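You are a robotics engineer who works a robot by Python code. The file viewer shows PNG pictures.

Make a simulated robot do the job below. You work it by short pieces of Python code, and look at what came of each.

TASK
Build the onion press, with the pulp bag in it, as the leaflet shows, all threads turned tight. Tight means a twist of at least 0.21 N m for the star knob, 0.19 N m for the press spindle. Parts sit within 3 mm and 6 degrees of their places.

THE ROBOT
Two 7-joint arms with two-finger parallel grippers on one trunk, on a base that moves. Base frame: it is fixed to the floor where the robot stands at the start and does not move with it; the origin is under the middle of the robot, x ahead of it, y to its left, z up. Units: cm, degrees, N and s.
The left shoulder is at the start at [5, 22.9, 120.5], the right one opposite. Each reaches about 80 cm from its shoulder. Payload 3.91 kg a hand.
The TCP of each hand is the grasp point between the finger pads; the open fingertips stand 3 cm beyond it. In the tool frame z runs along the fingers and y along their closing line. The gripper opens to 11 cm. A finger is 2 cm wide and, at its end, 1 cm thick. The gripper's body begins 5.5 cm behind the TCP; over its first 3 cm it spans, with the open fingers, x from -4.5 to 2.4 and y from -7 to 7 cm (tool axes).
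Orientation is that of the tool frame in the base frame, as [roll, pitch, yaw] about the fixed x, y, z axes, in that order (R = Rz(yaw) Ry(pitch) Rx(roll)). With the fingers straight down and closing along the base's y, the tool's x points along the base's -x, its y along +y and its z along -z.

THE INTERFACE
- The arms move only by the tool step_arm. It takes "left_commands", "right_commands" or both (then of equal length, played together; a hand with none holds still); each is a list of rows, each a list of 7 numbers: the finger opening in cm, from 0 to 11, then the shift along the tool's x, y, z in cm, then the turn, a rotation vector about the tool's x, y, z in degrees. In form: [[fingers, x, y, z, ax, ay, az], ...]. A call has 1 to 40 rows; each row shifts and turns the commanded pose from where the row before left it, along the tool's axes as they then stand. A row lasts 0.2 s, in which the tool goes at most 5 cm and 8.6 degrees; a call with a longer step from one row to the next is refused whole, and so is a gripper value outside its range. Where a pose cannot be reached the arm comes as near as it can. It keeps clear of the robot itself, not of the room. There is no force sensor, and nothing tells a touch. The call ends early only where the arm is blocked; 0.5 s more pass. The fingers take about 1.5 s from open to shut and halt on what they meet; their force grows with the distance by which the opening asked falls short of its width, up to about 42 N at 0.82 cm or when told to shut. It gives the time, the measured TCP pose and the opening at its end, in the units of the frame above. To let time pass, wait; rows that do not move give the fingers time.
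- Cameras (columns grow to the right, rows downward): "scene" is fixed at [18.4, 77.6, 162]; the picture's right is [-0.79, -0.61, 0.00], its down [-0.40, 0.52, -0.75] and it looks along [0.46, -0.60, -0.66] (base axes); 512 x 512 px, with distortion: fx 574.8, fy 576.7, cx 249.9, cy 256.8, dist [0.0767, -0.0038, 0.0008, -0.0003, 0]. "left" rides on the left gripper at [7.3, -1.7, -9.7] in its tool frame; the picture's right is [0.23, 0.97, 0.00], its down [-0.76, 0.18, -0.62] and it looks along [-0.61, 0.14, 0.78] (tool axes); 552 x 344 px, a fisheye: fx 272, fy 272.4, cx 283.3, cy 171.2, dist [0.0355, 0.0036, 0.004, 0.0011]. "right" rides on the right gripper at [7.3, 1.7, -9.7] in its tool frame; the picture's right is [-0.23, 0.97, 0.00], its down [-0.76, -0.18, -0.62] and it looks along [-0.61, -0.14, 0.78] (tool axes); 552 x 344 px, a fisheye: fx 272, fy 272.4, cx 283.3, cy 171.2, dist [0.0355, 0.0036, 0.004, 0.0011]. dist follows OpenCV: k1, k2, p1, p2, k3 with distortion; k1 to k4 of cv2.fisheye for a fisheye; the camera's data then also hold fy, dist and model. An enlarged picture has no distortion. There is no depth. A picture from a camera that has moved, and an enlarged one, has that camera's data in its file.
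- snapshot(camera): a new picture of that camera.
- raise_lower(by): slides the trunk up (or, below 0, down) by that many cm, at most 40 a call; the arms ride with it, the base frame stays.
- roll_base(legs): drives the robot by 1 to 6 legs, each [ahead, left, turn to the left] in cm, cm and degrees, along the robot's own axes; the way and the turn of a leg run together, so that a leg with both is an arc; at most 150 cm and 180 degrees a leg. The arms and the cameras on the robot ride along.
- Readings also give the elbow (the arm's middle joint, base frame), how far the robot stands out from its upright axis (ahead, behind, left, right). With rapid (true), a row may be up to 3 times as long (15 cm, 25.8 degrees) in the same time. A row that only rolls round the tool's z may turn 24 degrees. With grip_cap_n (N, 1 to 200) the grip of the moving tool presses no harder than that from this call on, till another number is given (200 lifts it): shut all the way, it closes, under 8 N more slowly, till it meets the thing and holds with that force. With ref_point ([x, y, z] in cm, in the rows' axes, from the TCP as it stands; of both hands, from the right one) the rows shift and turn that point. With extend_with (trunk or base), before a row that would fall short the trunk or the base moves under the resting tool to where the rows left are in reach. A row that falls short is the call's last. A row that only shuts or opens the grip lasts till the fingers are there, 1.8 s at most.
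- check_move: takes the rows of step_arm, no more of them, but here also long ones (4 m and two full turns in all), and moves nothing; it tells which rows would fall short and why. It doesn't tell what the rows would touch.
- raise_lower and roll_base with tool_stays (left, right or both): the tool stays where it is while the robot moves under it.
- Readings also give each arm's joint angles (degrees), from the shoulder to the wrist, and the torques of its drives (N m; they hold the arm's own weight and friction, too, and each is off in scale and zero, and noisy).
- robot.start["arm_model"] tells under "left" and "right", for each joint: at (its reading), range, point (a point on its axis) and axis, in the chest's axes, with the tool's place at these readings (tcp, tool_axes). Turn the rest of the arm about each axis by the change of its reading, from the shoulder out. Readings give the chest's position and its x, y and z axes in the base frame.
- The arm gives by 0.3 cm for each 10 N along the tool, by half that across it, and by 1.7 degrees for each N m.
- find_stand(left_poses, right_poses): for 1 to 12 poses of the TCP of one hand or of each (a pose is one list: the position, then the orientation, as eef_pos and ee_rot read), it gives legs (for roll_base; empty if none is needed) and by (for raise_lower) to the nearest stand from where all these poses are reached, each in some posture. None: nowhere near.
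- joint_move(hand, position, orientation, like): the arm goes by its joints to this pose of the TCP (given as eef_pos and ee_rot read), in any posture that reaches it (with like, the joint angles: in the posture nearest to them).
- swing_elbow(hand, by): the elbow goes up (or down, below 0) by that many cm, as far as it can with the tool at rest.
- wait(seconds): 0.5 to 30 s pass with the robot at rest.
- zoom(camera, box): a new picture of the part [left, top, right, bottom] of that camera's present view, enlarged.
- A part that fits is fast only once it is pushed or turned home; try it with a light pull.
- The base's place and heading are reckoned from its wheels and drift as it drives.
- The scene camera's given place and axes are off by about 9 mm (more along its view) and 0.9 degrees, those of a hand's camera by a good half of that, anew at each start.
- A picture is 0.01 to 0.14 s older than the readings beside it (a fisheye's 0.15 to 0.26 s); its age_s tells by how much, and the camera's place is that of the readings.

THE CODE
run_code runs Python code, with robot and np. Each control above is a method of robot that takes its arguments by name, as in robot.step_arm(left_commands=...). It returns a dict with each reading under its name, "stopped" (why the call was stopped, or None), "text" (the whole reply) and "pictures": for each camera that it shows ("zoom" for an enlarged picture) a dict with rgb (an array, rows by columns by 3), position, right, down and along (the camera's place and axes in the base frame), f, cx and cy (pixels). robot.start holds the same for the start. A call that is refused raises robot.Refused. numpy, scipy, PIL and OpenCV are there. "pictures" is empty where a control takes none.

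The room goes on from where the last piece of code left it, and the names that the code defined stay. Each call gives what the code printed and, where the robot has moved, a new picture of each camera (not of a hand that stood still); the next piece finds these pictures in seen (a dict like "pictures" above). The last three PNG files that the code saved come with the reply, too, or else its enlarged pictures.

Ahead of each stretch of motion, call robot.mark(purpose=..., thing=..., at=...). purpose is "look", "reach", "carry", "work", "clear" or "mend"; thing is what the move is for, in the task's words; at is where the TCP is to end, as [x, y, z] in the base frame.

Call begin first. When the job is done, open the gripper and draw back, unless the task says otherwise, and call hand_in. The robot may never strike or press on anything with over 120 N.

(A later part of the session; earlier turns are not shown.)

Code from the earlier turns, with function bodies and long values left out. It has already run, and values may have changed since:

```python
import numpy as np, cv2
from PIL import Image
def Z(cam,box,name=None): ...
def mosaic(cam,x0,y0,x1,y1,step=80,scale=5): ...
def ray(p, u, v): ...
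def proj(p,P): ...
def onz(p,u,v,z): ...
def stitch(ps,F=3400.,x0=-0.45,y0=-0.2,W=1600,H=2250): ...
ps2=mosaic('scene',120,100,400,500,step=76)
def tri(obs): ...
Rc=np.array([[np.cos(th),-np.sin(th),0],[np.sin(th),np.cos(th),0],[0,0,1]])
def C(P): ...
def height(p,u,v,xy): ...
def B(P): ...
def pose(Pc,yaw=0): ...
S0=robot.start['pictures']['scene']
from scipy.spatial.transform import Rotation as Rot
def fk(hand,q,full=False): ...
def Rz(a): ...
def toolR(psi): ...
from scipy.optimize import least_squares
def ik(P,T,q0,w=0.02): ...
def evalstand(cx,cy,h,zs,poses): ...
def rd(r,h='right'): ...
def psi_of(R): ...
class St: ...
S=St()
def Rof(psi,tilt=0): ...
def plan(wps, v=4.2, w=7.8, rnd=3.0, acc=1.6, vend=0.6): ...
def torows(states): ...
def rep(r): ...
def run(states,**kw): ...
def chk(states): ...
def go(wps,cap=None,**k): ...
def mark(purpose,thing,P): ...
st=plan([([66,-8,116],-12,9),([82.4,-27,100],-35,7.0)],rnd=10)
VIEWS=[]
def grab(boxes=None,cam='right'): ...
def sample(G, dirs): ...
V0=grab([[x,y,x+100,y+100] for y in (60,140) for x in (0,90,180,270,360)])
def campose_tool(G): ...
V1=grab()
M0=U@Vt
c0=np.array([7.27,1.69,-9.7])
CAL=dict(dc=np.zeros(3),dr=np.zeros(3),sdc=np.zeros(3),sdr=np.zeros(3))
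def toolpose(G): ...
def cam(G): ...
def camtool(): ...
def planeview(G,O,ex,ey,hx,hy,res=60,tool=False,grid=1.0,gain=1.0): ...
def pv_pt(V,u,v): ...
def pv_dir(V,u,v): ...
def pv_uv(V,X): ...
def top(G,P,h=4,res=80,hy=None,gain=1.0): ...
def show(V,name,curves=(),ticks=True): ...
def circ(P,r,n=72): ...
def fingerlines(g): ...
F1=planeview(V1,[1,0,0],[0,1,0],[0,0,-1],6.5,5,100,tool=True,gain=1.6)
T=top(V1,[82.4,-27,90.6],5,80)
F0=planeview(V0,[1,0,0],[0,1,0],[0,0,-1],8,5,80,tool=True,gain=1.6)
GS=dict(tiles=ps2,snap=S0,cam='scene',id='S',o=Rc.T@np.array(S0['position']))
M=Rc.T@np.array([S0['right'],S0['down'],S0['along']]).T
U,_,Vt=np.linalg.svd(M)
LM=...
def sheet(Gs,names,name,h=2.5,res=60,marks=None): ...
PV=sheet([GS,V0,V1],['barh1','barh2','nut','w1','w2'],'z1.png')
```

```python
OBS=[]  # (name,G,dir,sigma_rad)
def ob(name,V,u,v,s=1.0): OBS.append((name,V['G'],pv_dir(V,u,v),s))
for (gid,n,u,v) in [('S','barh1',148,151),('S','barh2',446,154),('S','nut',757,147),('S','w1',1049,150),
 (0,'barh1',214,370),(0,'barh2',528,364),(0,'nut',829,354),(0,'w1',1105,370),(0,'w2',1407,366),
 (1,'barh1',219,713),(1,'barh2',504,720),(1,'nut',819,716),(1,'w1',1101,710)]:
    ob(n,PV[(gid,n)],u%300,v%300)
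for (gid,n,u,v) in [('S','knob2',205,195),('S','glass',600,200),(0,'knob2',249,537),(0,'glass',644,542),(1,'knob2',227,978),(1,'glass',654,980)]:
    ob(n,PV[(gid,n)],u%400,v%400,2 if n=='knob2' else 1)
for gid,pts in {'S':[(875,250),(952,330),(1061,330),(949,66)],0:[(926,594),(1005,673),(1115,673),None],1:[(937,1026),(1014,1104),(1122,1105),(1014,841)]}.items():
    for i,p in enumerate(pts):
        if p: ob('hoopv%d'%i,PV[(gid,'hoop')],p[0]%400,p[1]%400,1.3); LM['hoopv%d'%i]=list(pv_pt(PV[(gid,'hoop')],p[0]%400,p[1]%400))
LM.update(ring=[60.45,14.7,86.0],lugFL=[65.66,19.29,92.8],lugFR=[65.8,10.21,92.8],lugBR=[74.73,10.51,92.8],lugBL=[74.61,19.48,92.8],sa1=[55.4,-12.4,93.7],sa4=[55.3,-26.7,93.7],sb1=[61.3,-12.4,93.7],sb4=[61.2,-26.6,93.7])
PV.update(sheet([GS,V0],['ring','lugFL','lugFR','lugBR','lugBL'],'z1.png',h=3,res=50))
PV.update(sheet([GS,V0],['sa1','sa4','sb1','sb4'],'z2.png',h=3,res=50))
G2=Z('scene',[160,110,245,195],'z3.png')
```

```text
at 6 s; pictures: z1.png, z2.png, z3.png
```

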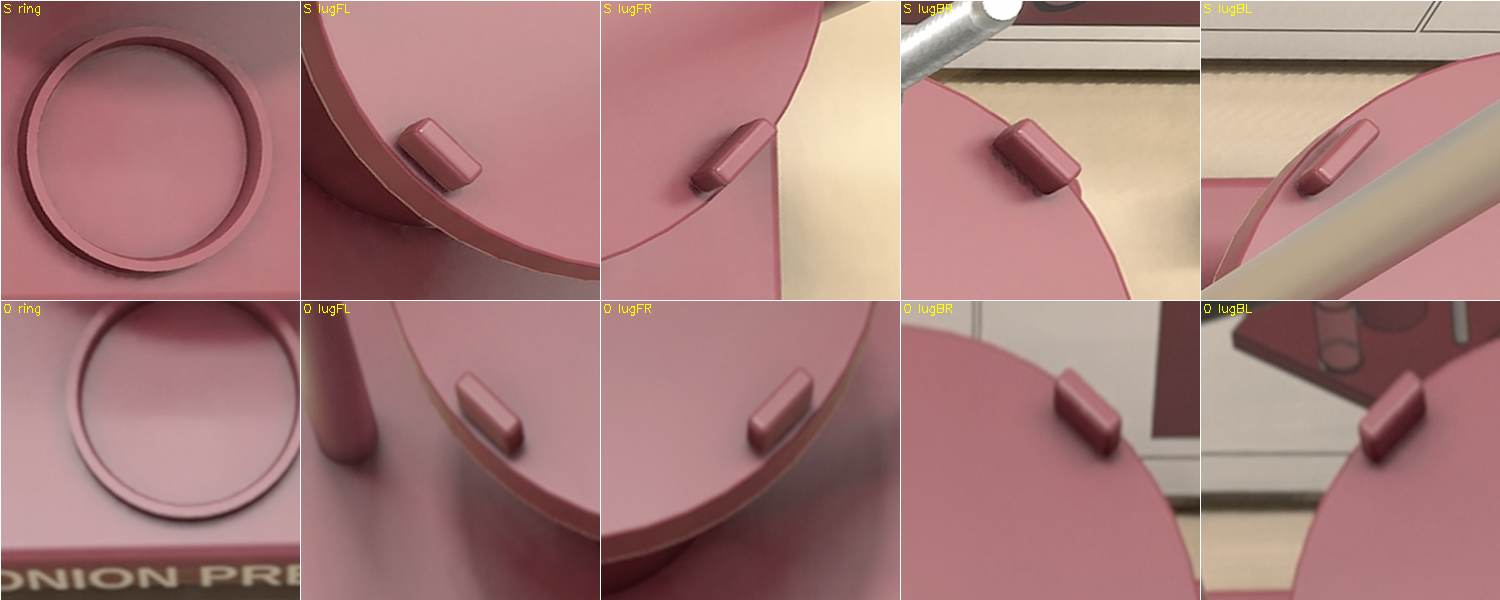

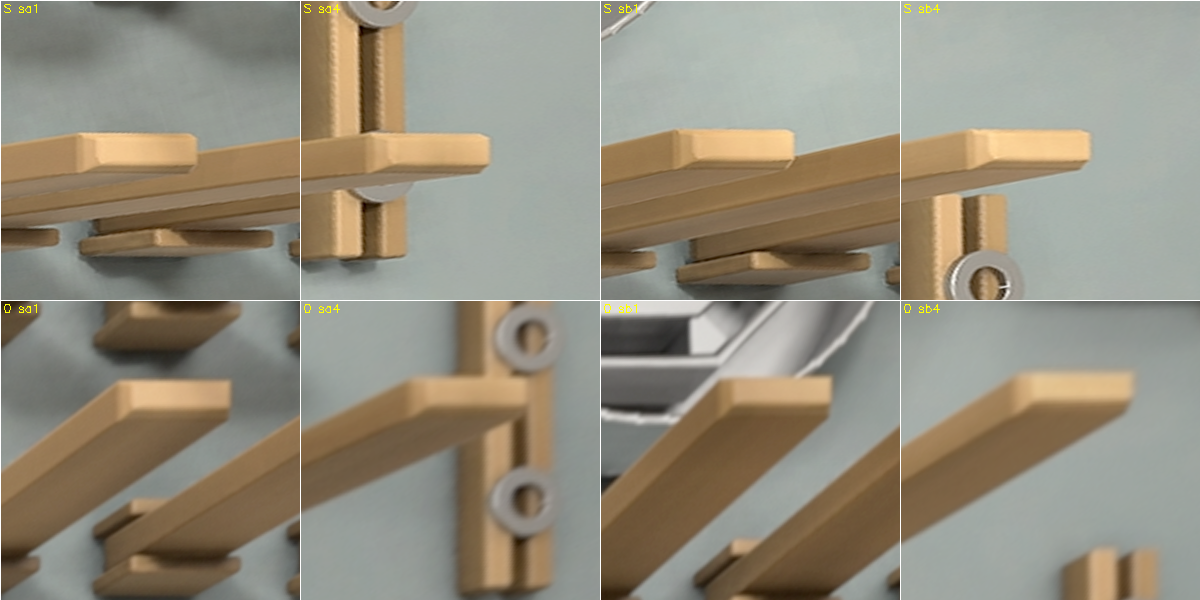

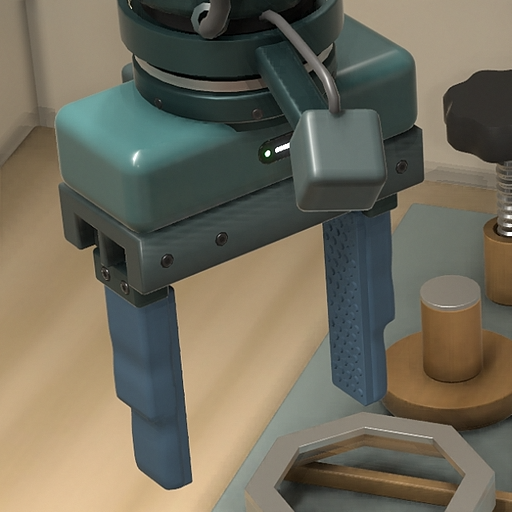

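```python
for (gid,n,u,v) in [('S','ring',149,149),(0,'ring',187,393),('S','lugFL',449,147),(0,'lugFL',491,404),('S','lugFR',741,149),(0,'lugFR',781,402),('S','lugBR',1048,149),(0,'lugBR',1089,403),('S','lugBL',1347,150),(0,'lugBL',1391,402),
 ('S','sa1',147,152),(0,'sa1',181,394),('S','sa4',440,151),(0,'sa4',476,392),('S','sb1',744,147),(0,'sb1',783,391),('S','sb4',1040,147),(0,'sb4',1083,387)]:
    ob(n,PV[(gid,n)],u%300,v%300,1.3)
# tool-frame observations: (kind, params, dir)
TO=[]
def tob(V,u,v,kind,s,g=0): TO.append((kind,s,g,pv_dir(V,u,v),None))
tob(F1,280,169,'tipF',-1,7.05);tob(F1,963,153,'tipF',1,7.05);tob(F0,197,141,'tipF',-1,11.02);tob(F0,1043,120,'tipF',1,11.02)
tob(F1,250,166,'grvT',-1,7.05);tob(F1,995,150,'grvT',1,7.05);tob(F0,171,138,'grvT',-1,11.02);tob(F0,1069,117,'grvT',1,11.02)
tob(F1,256,850,'grvL',-1,7.05);tob(F1,995,843,'grvL',1,7.05);tob(F0,175,680,'grvL',-1,11.02);tob(F0,1069,672,'grvL',1,11.02)
tob(F1,405,475,'bakL',-1,7.05);tob(F1,407,850,'bakL',-1,7.05);tob(F1,929,455,'bakL',1,7.05);tob(F1,931,845,'bakL',1,7.05)
tob(F0,329,380,'bakL',-1,11.02);tob(F0,331,683,'bakL',-1,11.02);tob(F0,984,358,'bakL',1,11.02);tob(F0,984,675,'bakL',1,11.02)
tob(F1,39,956,'scrO',-1);tob(F1,281,954,'scrI',-1);tob(F1,874,947,'scrI',1);tob(F1,1120,943,'scrO',1)
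def zdir(p,u,v): d=np.array([(u-p['cx'])/p['f'],(v-p['cy'])/p['f'],1]); return d/np.linalg.norm(d)
for kind,s,u,v in [('scrO',1,167,261),('scrI',1,221,239),('scrO',-1,401,167),('tipF',1,192,483),('tipF',-1,367,404),('tipB',-1,334,384)]:
    TO.append((kind,s,7.05,zdir(G2,u,v),V1))
def toolpt(kind,s,g,T):
    w,e,eg,xs,ya,yb,zs,wg,eb=T
    return dict(tipF=[w,s*(g/2+e),2.97],tipB=[-w,s*(g/2+e),2.97],grvT=[wg,s*(g/2+eg),2.97],grvL=[wg,s*(g/2+eg),0],bakL=[-w,s*(g/2+eb),0],scrO=[xs,s*ya,zs],scrI=[xs,s*yb,zs])[kind]
TP0=np.array([0.93,0.05,0.38,2.2,4.3,2.4,-6.3,0.97,0.0]); TPs=np.array([0.08,0.05,0.2,0.4,1,1,1,0.06,0.05])
def rv(x): return Rot.from_rotvec(np.radians(x)).as_matrix()
def rawpose(G): R=G['M']@M0.T; return G['o']-R@c0,R
def BA(verbose=True,sp=0.06,sr=0.12,extra=None):
    names=sorted({o[0] for o in OBS}); Gs=[G for G in VIEWS if any(o[1] is G for o in OBS) and G['cam']!='scene']
    gi={id(G):i for i,G in enumerate(Gs)}; ni={n:i for i,n in enumerate(names)}
    nst=max([G.get('stand',0) for G in Gs])
    x0=np.r_[CAL['dc'],CAL['dr'],CAL['sdc'],CAL['sdr'],TP0,np.zeros(6*len(Gs)),np.concatenate([LM[n] for n in names]),np.zeros(3*nst)]
    k0=21; k1=k0+6*len(Gs); k2=k1+3*len(names)
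    def poses(x):
        out=[]
        for i,G in enumerate(Gs):
            P,R=rawpose(G); e=x[k0+6*i:k0+6*i+6]; P=P+e[:3]; R=rv(e[3:])@R
            s=G.get('stand',0)
            if s: b=x[k2+3*s-3:k2+3*s]; P=Rz(b[2])@(P-[70,0,0])+[70+b[0],b[1],0]; R=Rz(b[2])@R
            out.append((P,R))
        return out
    def f(x,rep=False):
        c=c0+x[:3]; Mt=rv(x[3:6])@M0; so=GS['o']+x[6:9]; sM=rv(x[9:12])@GS['M']; T=x[12:21]; ps=poses(x); res=[]
        for n,G,d,s in OBS:
            X=x[k1+3*ni[n]:k1+3*ni[n]+3]
            if G['cam']=='scene': o,M=so,sM; sg=0.00035
            else: P,R=ps[gi[id(G)]]; o,M=P+R@c,R@Mt; sg=0.0012
            v=M.T@(X-o); dist=np.linalg.norm(v); e=np.cross(v/dist,d); res.append(e/(sg*s))
            if rep and np.linalg.norm(e/(sg*s))>2: print('  ',n,G['id'],round(np.linalg.norm(e)*dist,3))
        for kind,s,g,d,G in TO:
            X=np.array(toolpt(kind,s,g,T))
            if G is None:
                v=X-c; dd=Mt@d; sg=0.002
            else:
                P,R=ps[gi[id(G)]]; v=P+R@X-so; dd=sM@d; sg=0.0006
            if kind.endswith('L'): n=np.cross(v,[0,0,1]); e=np.array([dd@n/np.linalg.norm(n),0,0])
            else: e=np.cross(v/np.linalg.norm(v),dd)
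            res.append(e/sg)
            if rep and np.linalg.norm(e/sg)>2: print('  ',kind,s,g,G and G['id'],round(np.linalg.norm(e)*np.linalg.norm(v),3))
        pri=[x[:3]/0.4,x[3:6]/0.5,x[6:9]/0.8,x[9:12]/0.8,(T-TP0)/TPs,(x[k0:k1].reshape(-1,6)/np.r_[[sp]*3,[sr]*3]).ravel(),x[k2:]/1.5]
        L=lambda n:x[k1+3*ni[n]:k1+3*ni[n]+3]
        for grp in LEVEL:
            zs=np.array([L(n)[2] for n in grp if n in ni])
            if len(zs)>1: pri.append((zs-zs.mean())/0.02)
        pri.append((x[k1:k2]-x0[k1:k2])/20)
        return np.concatenate(res+pri)
    s=least_squares(f,x0,loss='soft_l1',f_scale=2.0); x=s.x; f(x,True)
    cov=np.linalg.inv(s.jac.T@s.jac); sd=np.sqrt(np.diag(cov))
    CAL.update(dc=x[:3],dr=x[3:6],sdc=x[6:9],sdr=x[9:12],T=x[12:21],stands=x[k2:].reshape(-1,3))
    for G,(P,R) in zip(Gs,poses(x)): G['TP'],G['TR']=P,R
    for n in names: LM[n]=x[k1+3*ni[n]:k1+3*ni[n]+3].copy()
    print('cost',s.cost,'dc',x[:3],sd[:3],'dr',x[3:6],sd[3:6]);print('scene',x[6:12],sd[6:12]);print('T',x[12:21],'stands',x[k2:])
    if verbose:
        for i,G in enumerate(Gs): print(G['id'],x[k0+6*i:k0+6*i+6],'vs cmd',G['TP']-G['P'],np.degrees(Rot.from_matrix(G['TR']@G['R'].T).as_rotvec()))
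        for n in names: print(n,LM[n],sd[k1+3*ni[n]:k1+3*ni[n]+3])
LEVEL=[['barh1','barh2'],['w1','w2'],['lugFL','lugFR','lugBR','lugBL'],['sa1','sa4','sb1','sb4'],['hoopv0','hoopv1','hoopv2','hoopv3']]
BA()
```

```text
cost 15.65585328153011 dc [ 0.3   0.41 -1.04] [0.05 0.03 0.07] dr [-0.19 -0.26  0.56] [0.08 0.14 0.1 ]
scene [-0.18 -0.65  0.38  0.03 -1.19 -0.48] [0.3  0.3  0.38 0.15 0.18 0.15]
T [ 0.94  0.07  0.38  2.26  4.59  2.52 -6.36  0.96  0.03] stands []
0 [ 0.   -0.   -0.02  0.15 -0.02 -0.12] vs cmd [ 0.17 -0.07  0.2 ] [ 0.15 -0.01 -0.12]
1 [ 0.    0.    0.02 -0.1   0.13  0.11] vs cmd [ 0.09 -0.12  0.08] [0.2  0.06 0.09]
barh1 [ 71.11 -35.17  88.27] [0.08 0.1  0.13]
barh2 [ 70.78 -52.71  88.27] [0.11 0.17 0.13]
glass [ 82.71 -27.7   91.73] [0.08 0.08 0.12]
hoopv0 [ 81.24 -33.85  88.4 ] [0.09 0.11 0.13]
hoopv1 [ 79.24 -35.77  88.39] [0.09 0.12 0.13]
hoopv2 [ 79.2  -38.51  88.39] [0.09 0.13 0.13]
hoopv3 [ 85.91 -35.86  88.4 ] [0.1  0.12 0.13]
knob2 [ 58.31 -51.16  88.09] [0.13 0.23 0.19]
lugBL [75.41 18.78 93.93] [0.17 0.09 0.19]
lugBR [75.45  9.82 93.93] [0.16 0.09 0.19]
lugFL [66.47 18.73 93.92] [0.15 0.08 0.19]
lugFR [66.49  9.85 93.92] [0.14 0.09 0.19]
nut [ 70.94 -43.91  89.12] [0.09 0.15 0.14]
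ring [61.32 14.31 87.2 ] [0.15 0.1  0.24]
sa1 [ 55.89 -12.6   94.66] [0.11 0.16 0.19]
sa4 [ 55.67 -26.67  94.66] [0.1  0.22 0.19]
sb1 [ 61.87 -12.73  94.66] [0.12 0.16 0.19]
sb4 [ 61.65 -26.79  94.66] [0.11 0.22 0.19]
w1 [ 60.49 -35.88  86.97] [0.1  0.11 0.13]
w2 [ 56.54 -35.81  86.97] [0.13 0.17 0.13]
at 6 s; pictures: none, as the robot has not moved
```

```python
T=top(V1,LM['glass'],3.5,100); show(T,'z1.png',[circ(LM['glass'],2.15),circ(LM['glass']-[0,0,5.5],2.0)])
OFF=np.array([0.1,-0.1,0.1])
Pg=np.array([LM['glass'][0],LM['glass'][1],92.3])-OFF
mark('reach','glass',Pg)
go([(Pg+[0,0,4],-35,6.4),(Pg,-35,6.4)],rnd=2)
def grip(g,cap=None,n=1):
    kw={'grip_cap_n':cap} if cap else {}
    r=robot.step_arm(right_commands=[[g,0,0,0,0,0,0]]*n,**kw); S.g=g; S.r=r; rep(r); return r
grip(0,15)
V2=grab([[x,y,x+100,y+100] for y in (0,80,150) for x in (130,220,310)])
Z('scene',[165,150,250,235],'z2.png')
```

```text
t 7.7 cmd [ 82.61 -27.6   92.2 ] -35.0 meas-cmd [ 0.08  0.05 -0.03] [ 0.44 -0.07 -0.  ] gap 6.42 stop None
   q [78.9, 54.4, -90.9, 46.0, -87.4, 78.2, -138.0] tau [11.29, 1.66, 4.62, -0.9, -0.24, -0.17, 0.02] chest [ 17.15   9.35 120.92] elb [ 53.12 -29.49 116.92]
t 9.8 cmd [ 82.61 -27.6   92.2 ] -35.0 meas-cmd [ 0.08  0.07 -0.02] [ 0.11 -0.2   0.  ] gap 4.32 stop None
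   q [79.0, 54.5, -91.1, 46.4, -87.7, 78.1, -137.7] tau [11.04, 1.57, 4.52, -1.0, -0.24, -0.14, 0.02] chest [ 17.14   9.35 120.92] elb [ 53.05 -29.35 117.06]
at 10 s; pictures: scene, right, z1.png, z2.png
```

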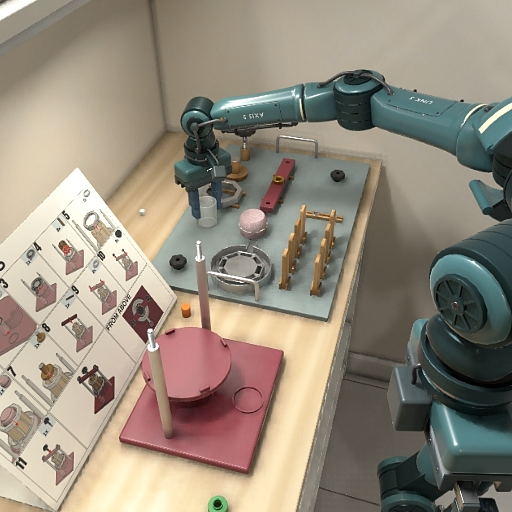

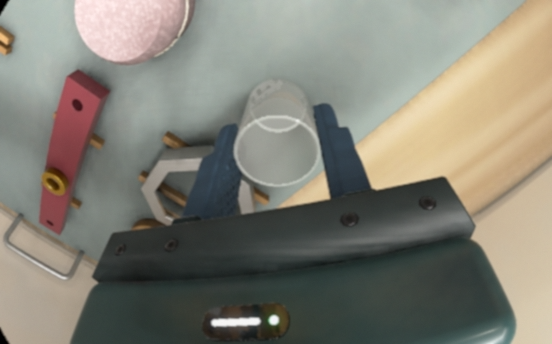

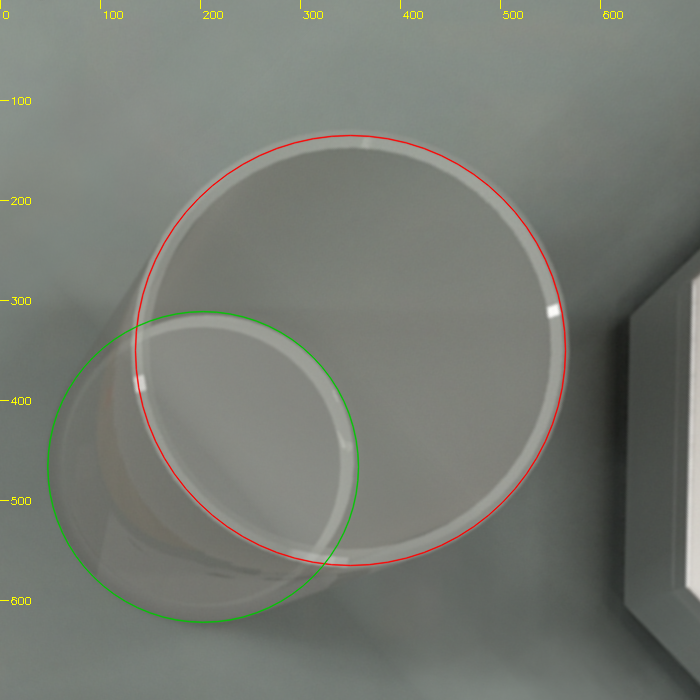

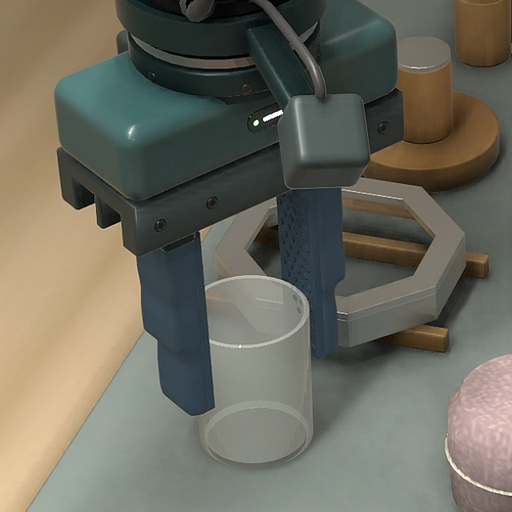

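```python
from scipy.ndimage import map_coordinates, gaussian_filter
def fitcirc(V,P,r,dr=0.2,pol=0,arc=None,fixr=False,it=2):
    g=gaussian_filter(V['rgb'].astype(float),(1,1,0)); c=pv_uv(V,np.array(P,float))[0]; R=r*V['res']
    a=np.radians(np.arange(0,360,3) if arc is None else np.arange(arc[0],arc[1],2))
    for k in range(it):
        t=np.arange(-dr*V['res']/(k+1),dr*V['res']/(k+1),0.25)
        U=c[0]+(R+t[None])*np.cos(a)[:,None]; W=c[1]+(R+t[None])*np.sin(a)[:,None]
        pr=np.stack([map_coordinates(g[...,ch],[W,U],order=1) for ch in range(3)],-1); d=np.gradient(pr,axis=1)
        s=np.linalg.norm(d,axis=-1) if pol==0 else pol*d.sum(-1)
        j=s.argmax(1); ii=np.arange(len(a)); u,w=U[ii,j],W[ii,j]
        f=lambda x:np.hypot(u-x[0],w-x[1])-(r*V['res'] if fixr else x[2])
        so=least_squares(f,[c[0],c[1],R],loss='cauchy',f_scale=0.7); c=so.x[:2]; R=r*V['res'] if fixr else so.x[2]
    return c,R/V['res'],np.mean(np.abs(so.fun)<1.5)
def autoob(G,n,r,pol=1,dr=0.25,res=80,s=1.0,arc=None,add=True):
    V=top(G,LM[n],r+0.8,res); c,R,q=fitcirc(V,LM[n],r,dr,pol,arc)
    print(n,G['id'],pv_pt(V,*c)-LM[n],round(R,3),round(q,2))
    if add and q>0.5: ob(n,V,c[0],c[1],s)
    return show(V,None,[circ(pv_pt(V,*c),R)],ticks=False)
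V2['tiles']+= [Z('right',[30,55,130,155]),Z('right',[10,145,110,245])]
ims=[autoob(V2,'barh1',0.47),autoob(V2,'barh2',0.47)]
G3=Z('scene',[165,150,250,235])
for kind,s,u,v in [('scrO',1,160,225),('scrI',1,212,203),('scrO',-1,383,128)]: TO.append((kind,s,4.32,zdir(G3,u,v),V2))
GL=planeview(V2,[0,0,0.57],[0,1,0],[-1,0,0],3.5,3.5,100,tool=True); c,R,q=fitcirc(GL,[0,0,0.57],2.18,0.3,-1); print(pv_pt(GL,*c),R,q)
show(GL,'z1.png',[circ(pv_pt(GL,*c),R),circ([0,0,6.07],2.0)])
Pr=np.array([61.3,14.35,92.3+0.7])-OFF
mark('carry','glass',Pr)
st=plan([(Pg+[0,0,7],-33,0),([70,-16,103],-22,0),([58.5,-2,102],-12,0),([59.5,12,100],-5,0),(Pr+[-0.0,0,2.0],-5,0)],rnd=[4,8,7,3]); print(st[:,:4]); chk(st)
```

```text
barh1 2 [-0.1  -0.13  0.  ] 0.474 1.0
barh2 2 [-0.03 -0.32  0.  ] 0.458 0.72
[-0.12 -0.04  0.57] 2.2210140164288052 0.6583333333333333
[[ 82.61 -27.6   93.26 -34.7 ]
 [ 82.59 -27.58  95.83 -33.95]
 [ 81.25 -26.35  99.21 -31.93]
 [ 78.5  -23.82 100.44 -29.41]
 [ 75.64 -21.19 101.3  -26.92]
 [ 72.82 -18.49 102.02 -24.46]
 [ 70.07 -15.67 102.47 -22.06]
 [ 67.4  -12.73 102.64 -19.74]
 [ 64.83  -9.71 102.55 -17.5 ]
 [ 62.33  -6.63 102.33 -15.31]
 [ 60.34  -3.21 102.02 -13.07]
 [ 59.2    0.56 101.59 -10.85]
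 [ 58.97   4.48 101.07  -8.76]
 [ 59.24   8.4  100.51  -6.8 ]
 [ 59.79  12.    99.11  -5.23]
 [ 60.55  13.51  96.86  -5.  ]
 [ 61.04  14.21  95.39  -5.  ]
 [ 61.2   14.45  94.9   -5.  ]]
18 rows: every row is in reach
at 10 s; pictures: scene, z1.png
```

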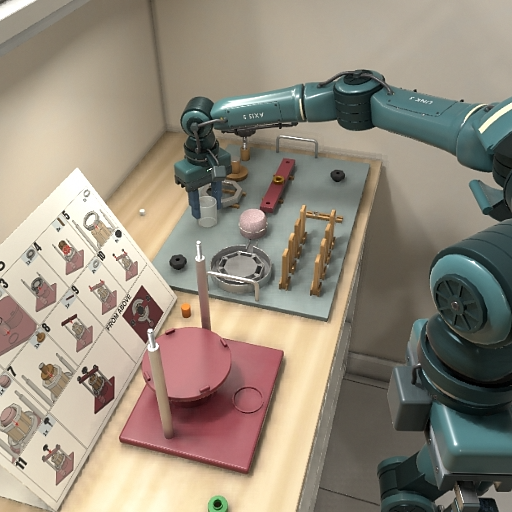

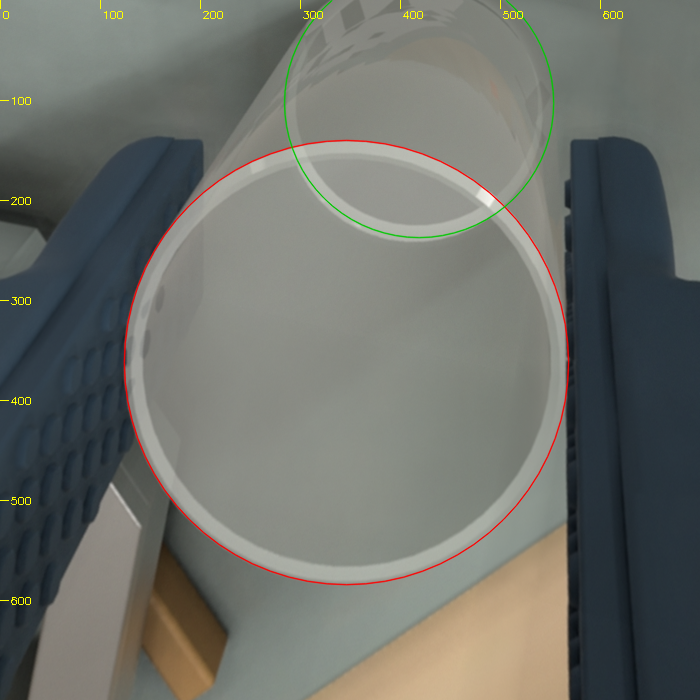

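```python
st=plan([(Pg+[0,0,7],-33,0),([70,-16,104],-22,0),([58.5,-2,103],-12,0),([59.5,12,100],-5,0),(Pr+[-0.1,0,1.6],-5,0)],rnd=[4,8,7,3])
run(st)
V3=grab([[x,y,x+100,y+100] for y in (0,80,150) for x in (130,220,310)])
def sgrab(P,half=43):
    uv=proj(S0,B(P))[0]; G=dict(GS); G['snap']=robot.snapshot(camera='scene')['pictures']['scene']
    x,y=[int(np.clip(a-half,0,512-2*half)) for a in uv]
    G['tiles']=[Z('scene',[x,y,x+2*half,y+2*half])]; return G
def sview(G,P,h=4,res=80,hy=None,gain=1.0):
    o,M=cam(G); P=np.array(P,float); d=P-o; d/=np.linalg.norm(d); ex=np.cross(d,[0,0,1]); ex/=np.linalg.norm(ex); ey=np.cross(d,ex)
    return planeview(G,P,ex,ey,h,hy or h,res,gain=gain)
S3=sgrab([61,14.5,90])
P,R=toolpose(V3); gb=P+R@[-0.1,-0.02,6.07]; gt=P+R@[-0.1,-0.02,0.57]; print(gb)
cv=[circ(LM['ring'],2.2),circ(gb,2.0),circ(gt,2.2)]
show(top(V3,LM['ring'],4.5,90),'z1.png',cv); show(sview(S3,[61,14.5,90],6,60),'z2.png',cv)
```

```text
t 13.8 cmd [61.1  14.45 94.5 ] -5.0 meas-cmd [0.23 0.15 0.12] [ 0.32  0.17 -0.2 ] gap 4.32 stop None
   q [83.8, 26.3, -95.2, 99.2, -96.7, 82.9, -85.7] tau [11.05, 0.05, 6.65, -0.03, -0.28, -0.22, 0.01] chest [ 17.2    9.31 120.78] elb [ 58.65 -15.54 117.37]
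[61.36 14.54 88.64]
at 14 s; pictures: scene, right, z1.png, z2.png
```

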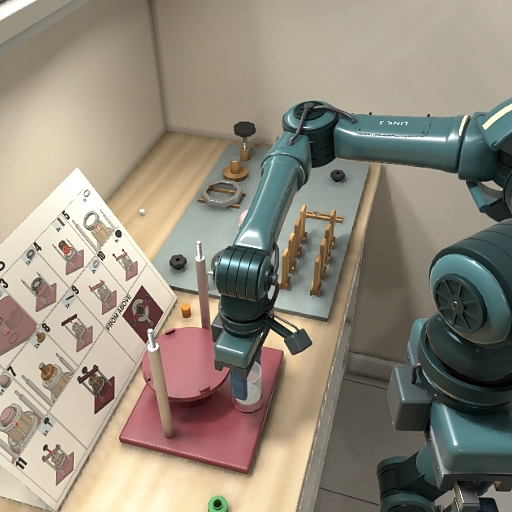

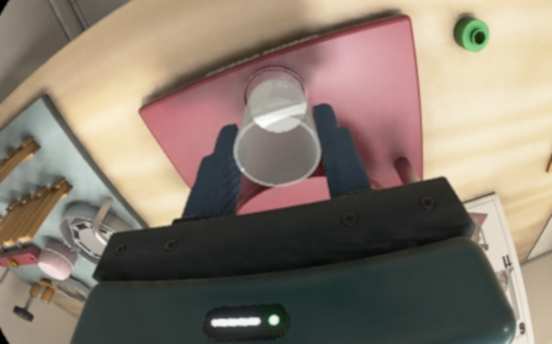

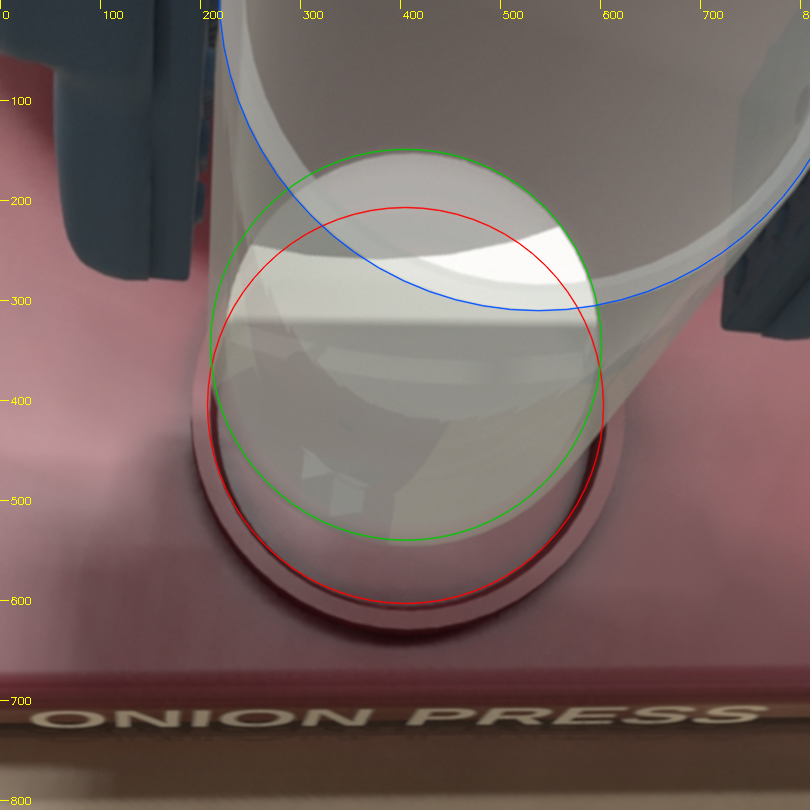

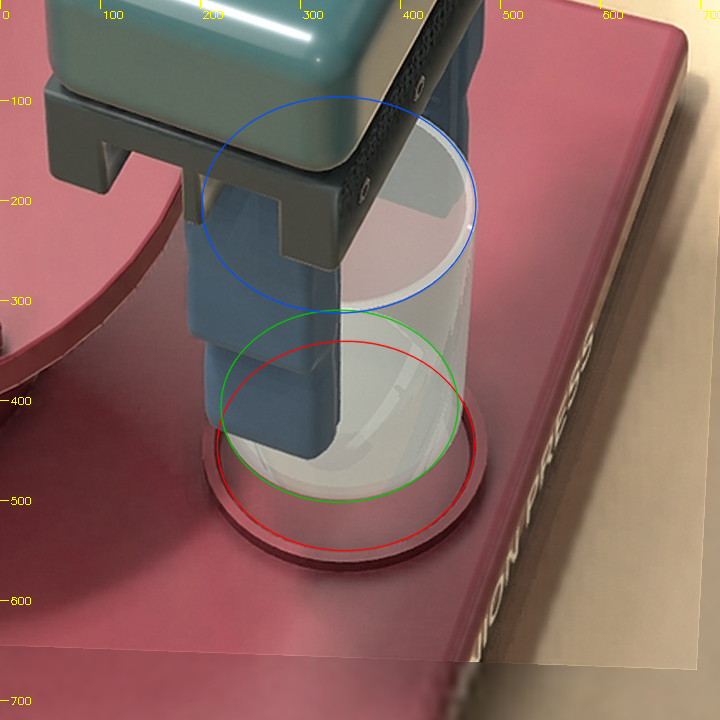

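```python
V=top(V3,LM['ring'],4.5,90); ob('ring',V,408,413,1.3)
V3['tiles']+=[Z('right',[0,110,110,220]),Z('right',[0,180,120,300]),Z('right',[350,0,450,100])]
P1_=S.P+[-0.08,-0.22,0]
mark('carry','glass',P1_-[0,0,1.72])
go([(P1_-[0,0,0.9],-5,0),(P1_-[0,0,1.72],-5,0)],rnd=0.5,acc=0.7,vend=0.25)
S4=sgrab([61,14.5,90]); show(sview(S4,[61,14.5,89],5,70),'z2.png')
V4=grab([[x,y,x+100,y+100] for y in (20,100) for x in (230,)]); show(top(V4,LM['ring'],4,80),'z1.png')
```

```text
t 14.9 cmd [61.02 14.23 92.78] -5.0 meas-cmd [0.15 0.   0.25] [ 0.31  0.07 -0.2 ] gap 4.32 stop None
   q [82.2, 26.7, -96.3, 99.1, -98.5, 81.3, -85.8] tau [11.51, -0.44, 6.89, -0.15, -0.22, -0.17, -0.04] chest [ 17.2    9.31 120.78] elb [ 58.56 -15.37 116.67]
at 15 s; pictures: scene, right, z2.png, z1.png
```

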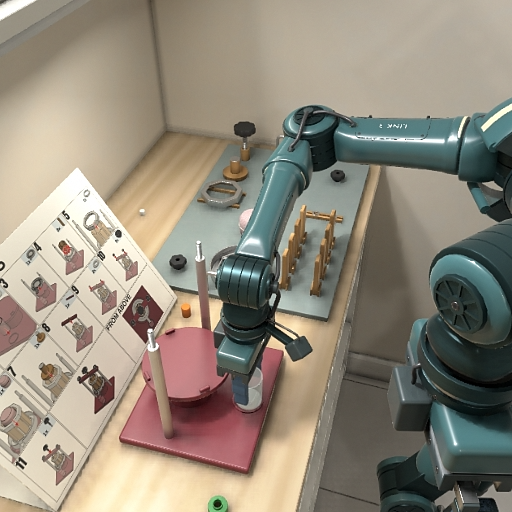

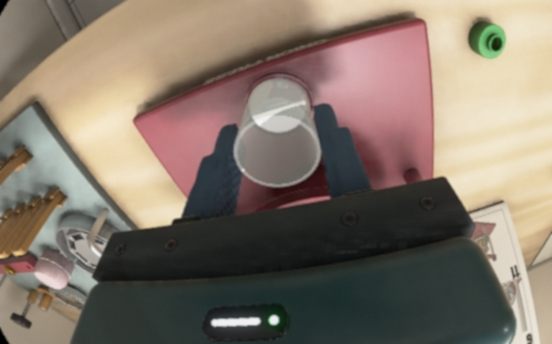

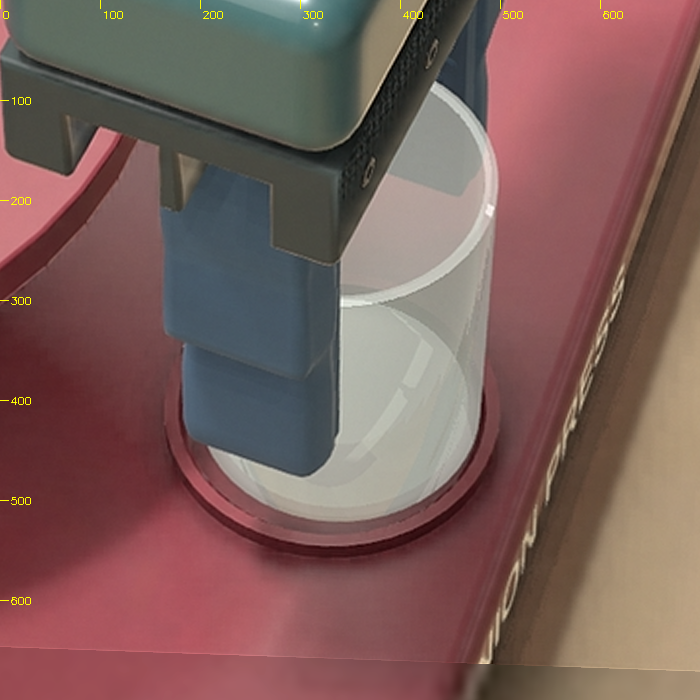

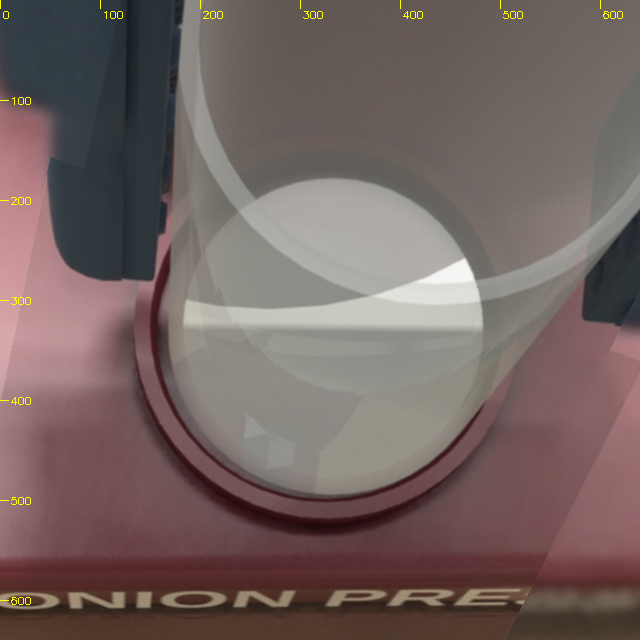

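```python
LM['pan']=np.array([70.9,-14.0,88.3])
a=show(top(GS,LM['pan'],8.5,50,hy=7.5),None); b=show(top(V0,LM['pan'],8.5,50,hy=7.5),None)
Image.fromarray(np.hstack([a,b])).save('z1.png')
def boxpts(x0,x1,y0,y1,z0,z1,s=0.7):
    g=np.stack(np.meshgrid(*[np.linspace(a,b,max(2,int((b-a)/s)+2)) for a,b in((x0,x1),(y0,y1),(z0,z1))],indexing='ij'),-1)
    m=np.zeros(g.shape[:3],bool); m[[0,-1]]=1; m[:,[0,-1]]=1; m[:,:,[0,-1]]=1; return g[m]
BODY=np.vstack([boxpts(-2.4,2.4,-5.7,5.7,-11,-5.5),boxpts(-4.5,-2.4,-2,2,-11.5,-6.5),boxpts(6.8,10.2,0.3,3.9,-13.5,-9.2),boxpts(3,8,0,2.5,-14,-11.5)]+[circ([0,0,z],4.4,24) for z in(-11,-13,-16,-19,-22)])
def gpts(g):
    return np.vstack([BODY]+[boxpts(-1,1,*sorted([s*g/2,s*(g/2+1.0)]),0.5,3) for s in(-1,1)]+[boxpts(-1.1,1.1,*sorted([s*g/2,s*(g/2+1.5)]),-4.7,0.5) for s in(-1,1)]+[boxpts(-1.3,1.3,*sorted([s*g/2,s*(g/2+1.8)]),-7,-4.7) for s in(-1,1)])
CYL=dict(postR=(70.95,5.45,0.85,106.7),studR=(70.95,5.45,0.42,109.8),postL=(70.95,23.1,0.85,106.7),studL=(70.95,23.1,0.42,109.8),disc=(70.95,14.3,7,94))
STV={}
for i in range(4):
    for row in 'ab':
        STV[row+str(i+1)]=LM['s%s1'%row]+(LM['s%s4'%row]-LM['s%s1'%row])*i/3
        CYL['st'+row+str(i+1)]=(*STV[row+str(i+1)][:2],1.2,94.7)
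CYL.update(spindle=(82.3,-54.9,2.7,95),glass=(61.25,14.28,2.2,92.5))
def clear(states,held=None,gap=None,skip=(),thr=2.5):
    X=np.vstack([np.r_[S.P,S.psi,S.g,S.tilt],states]); X=np.vstack([X[0]]+[a+(b-a)*t for a,b in zip(X[:-1],X[1:]) for t in(0.33,0.67,1)])
    out={}
    for k,x in enumerate(X):
        pts=gpts(gap if gap is not None else x[4])
        if held is not None: pts=np.vstack([pts,held])
        W=x[:3]+OFF+pts@Rof(x[3],x[5]).T
        for n,(cx,cy,r,zt) in CYL.items():
            if n in skip: continue
            dh=np.hypot(W[:,0]-cx,W[:,1]-cy)-r; dz=W[:,2]-zt
            d=np.where((dh>0)&(dz>0),np.hypot(dh,dz),np.maximum(dh,dz)).min()
            if d<out.get(n,(99,))[0]: out[n]=(round(float(d),2),round(k/3,1))
    print('clear',{n:v for n,v in out.items() if v[0]<thr})
S.g=5.6
st=plan([(S.P+[-0.3,0,6],-6,5.8),([57.5,0,104],-40,8),([64,-12,103],-72,9.5),([70.8,-13.9,98],-90,9.6)],rnd=[3,7,5]); S.g=0
print(len(st)); clear(st); chk(st)
```

```text
15
clear {'disc': (1.68, 0.0), 'stb1': (1.52, 13.3), 'stb2': (2.42, 13.0), 'glass': (-1.93, 0.0)}
15 rows: every row is in reach
at 15 s; pictures: scene, z1.png
```

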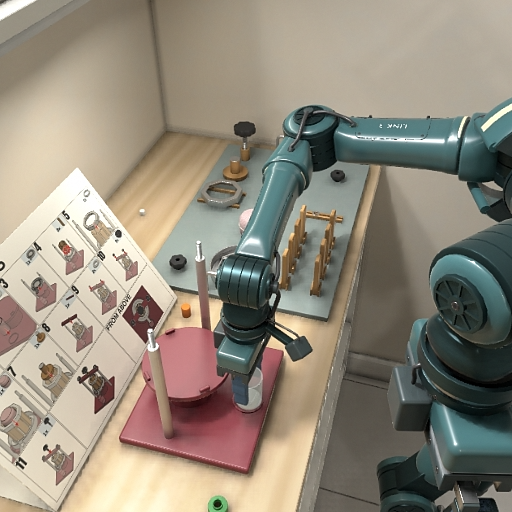

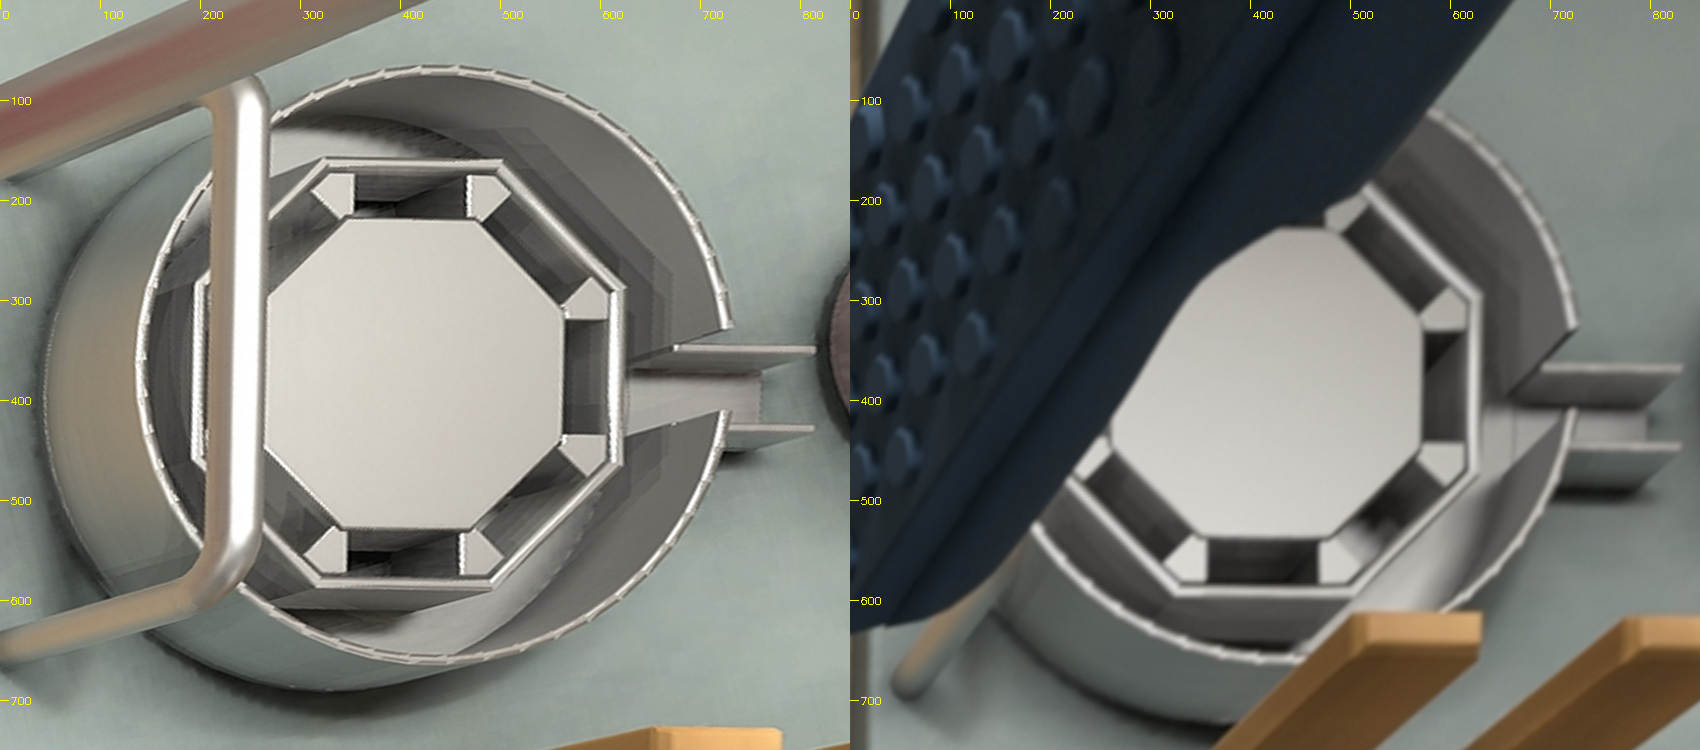

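```python
mark('clear','glass',S.P+[0,0,6])
grip(5.6)
mark('reach','juice pan',[70.8,-13.9,90])
st=plan([(S.P+[-0.3,0,6],-6,5.8),([57.5,0,104],-40,8),([65,-12,104],-75,9.05),([70.8,-13.8,100],-90,9.05),([70.8,-13.7,94],-90,9.05)],rnd=[3,7,4,3]); clear(st,skip=['glass'])
run(st)
V5=grab()
show(top(V5,LM['pan'],8.5,70,hy=7.5),'z1.png',[[LM['pan']]])
S5=sgrab([70.9,-13.8,92],50); show(sview(S5,[70.9,-13.8,92],9,50),'z2.png')
```

```text
t 15.9 cmd [61.02 14.23 92.78] -5.0 meas-cmd [0.14 0.01 0.24] [ 0.32  0.17 -0.2 ] gap 5.63 stop None
   q [82.2, 26.7, -96.3, 99.1, -98.5, 81.3, -85.9] tau [11.45, -0.09, 6.76, -0.14, -0.22, -0.15, 0.04] chest [ 17.19   9.31 120.78] elb [ 58.56 -15.37 116.67]
clear {'disc': (1.86, 0.0), 'stb1': (1.8, 15.7)}
t 19.8 cmd [ 70.8 -13.7  94. ] -90.0 meas-cmd [0.17 0.01 0.04] [-0.2 -0.  -0. ] gap 9.04 stop None
   q [81.1, 65.5, -93.3, 96.5, -95.1, 79.1, -43.0] tau [8.82, 0.98, 6.97, -0.68, -0.22, -0.24, -0.05] chest [ 17.16   9.32 121.3 ] elb [ 49.28 -33.81 118.66]
at 20 s; pictures: scene, right, z1.png, z2.png
```

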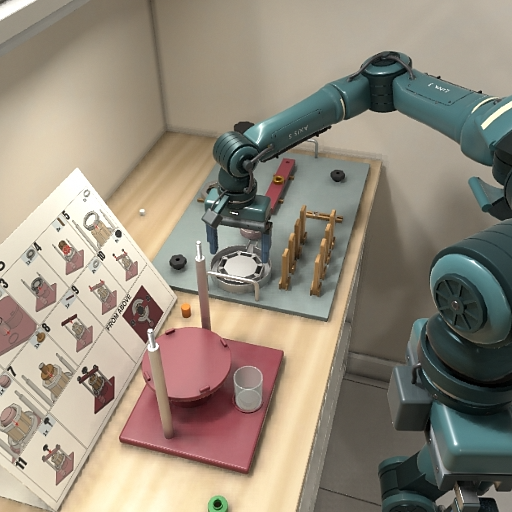

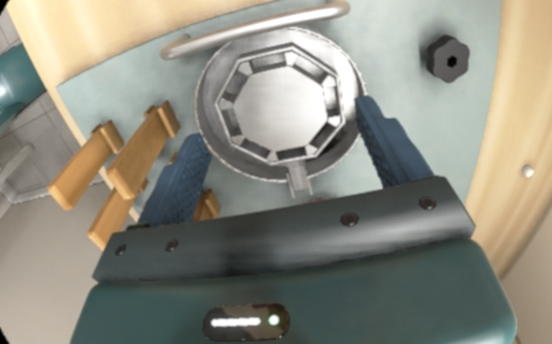

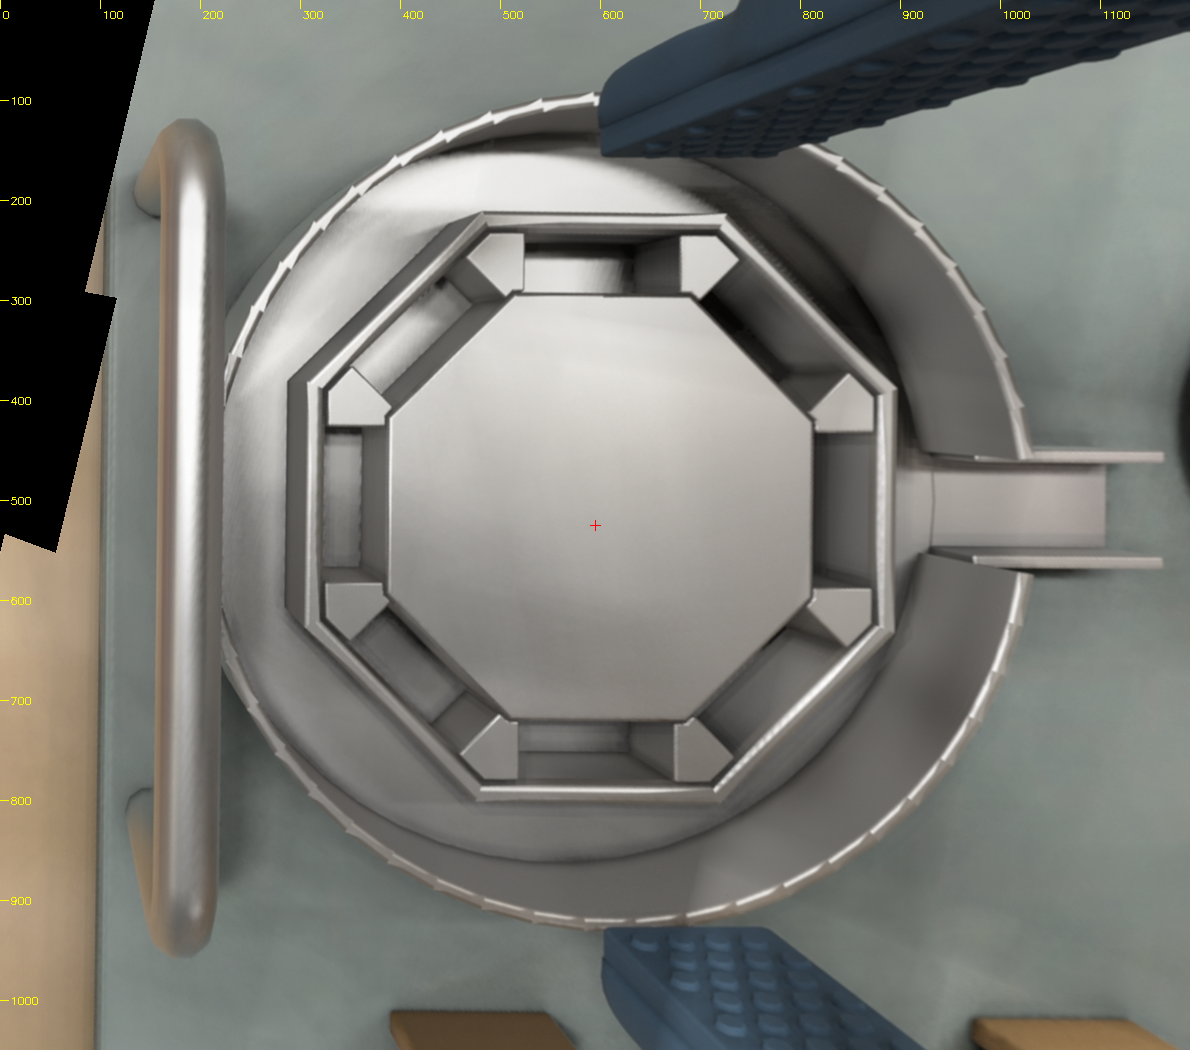

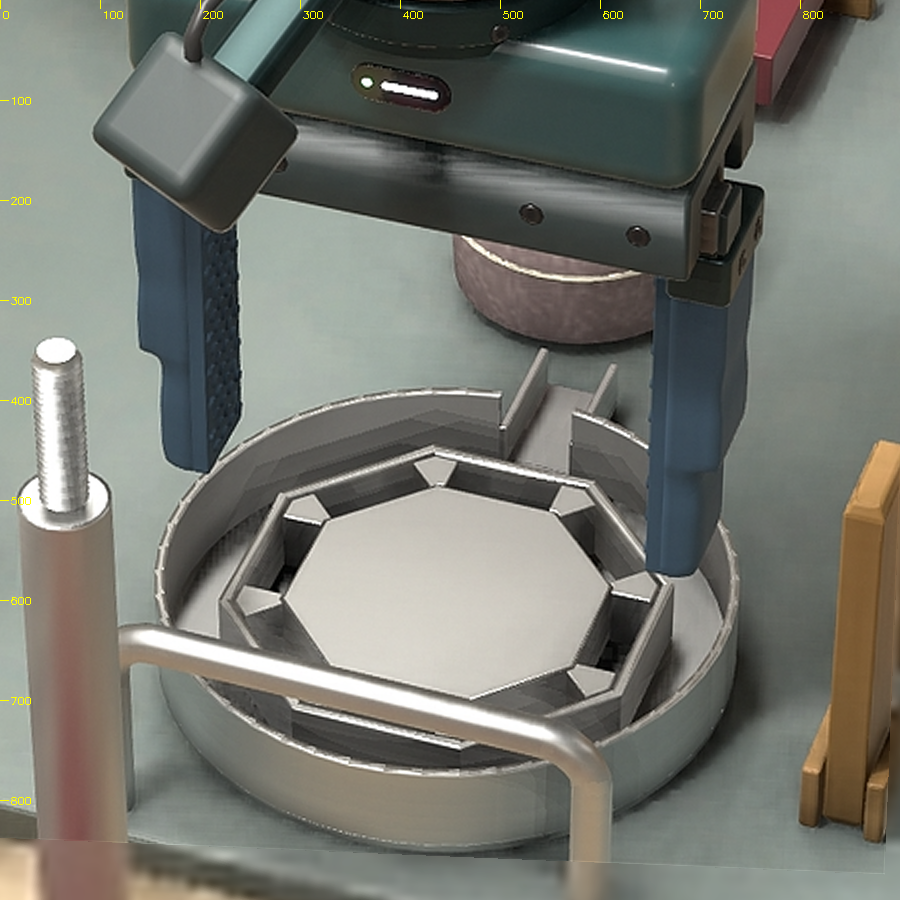

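```python
Va=top(V5,LM['pan'],8.5,70,hy=7.5); Vb=sview(S5,[70.9,-13.8,92],9,50)
for i,(a,b) in enumerate([((692,296),(325,517)),((813,421),(440,487)),((812,595),(553,509)),((689,719),(611,583)),((510,718),(577,664)),((388,592),(470,699)),((513,294),(286,594))]):
    n='panv%d'%i; LM[n]=pv_pt(Va,*a); ob(n,Va,*a,1.5); ob(n,Vb,*b,1.5)
LEVEL.append(['panv%d'%i for i in range(7)])
for kind,s,u,v in [('scrO',-1,638,236),('scrI',-1,531,213),('tipF',1,209,471),('tipF',-1,646,572)]: TO.append((kind,s,9.04,pv_dir(Vb,u,v),V5))
LM['knob1']=np.array([83.4,-12.2,88.1]); LM['sb2']=STV['b2']; LM['sa2']=STV['a2']
V5['tiles']+=[Z('right',[400,10,500,110])]
PV.update(sheet([GS,V5],['knob1','sa1','sb1','sb2'],'z1.png',h=2.5,res=60,marks=1))
PV.update(sheet([V3],['sa1','sb1','pan'],'z2.png',h=5,res=40,marks=1))
```

```text
at 20 s; pictures: z1.png, z2.png
```

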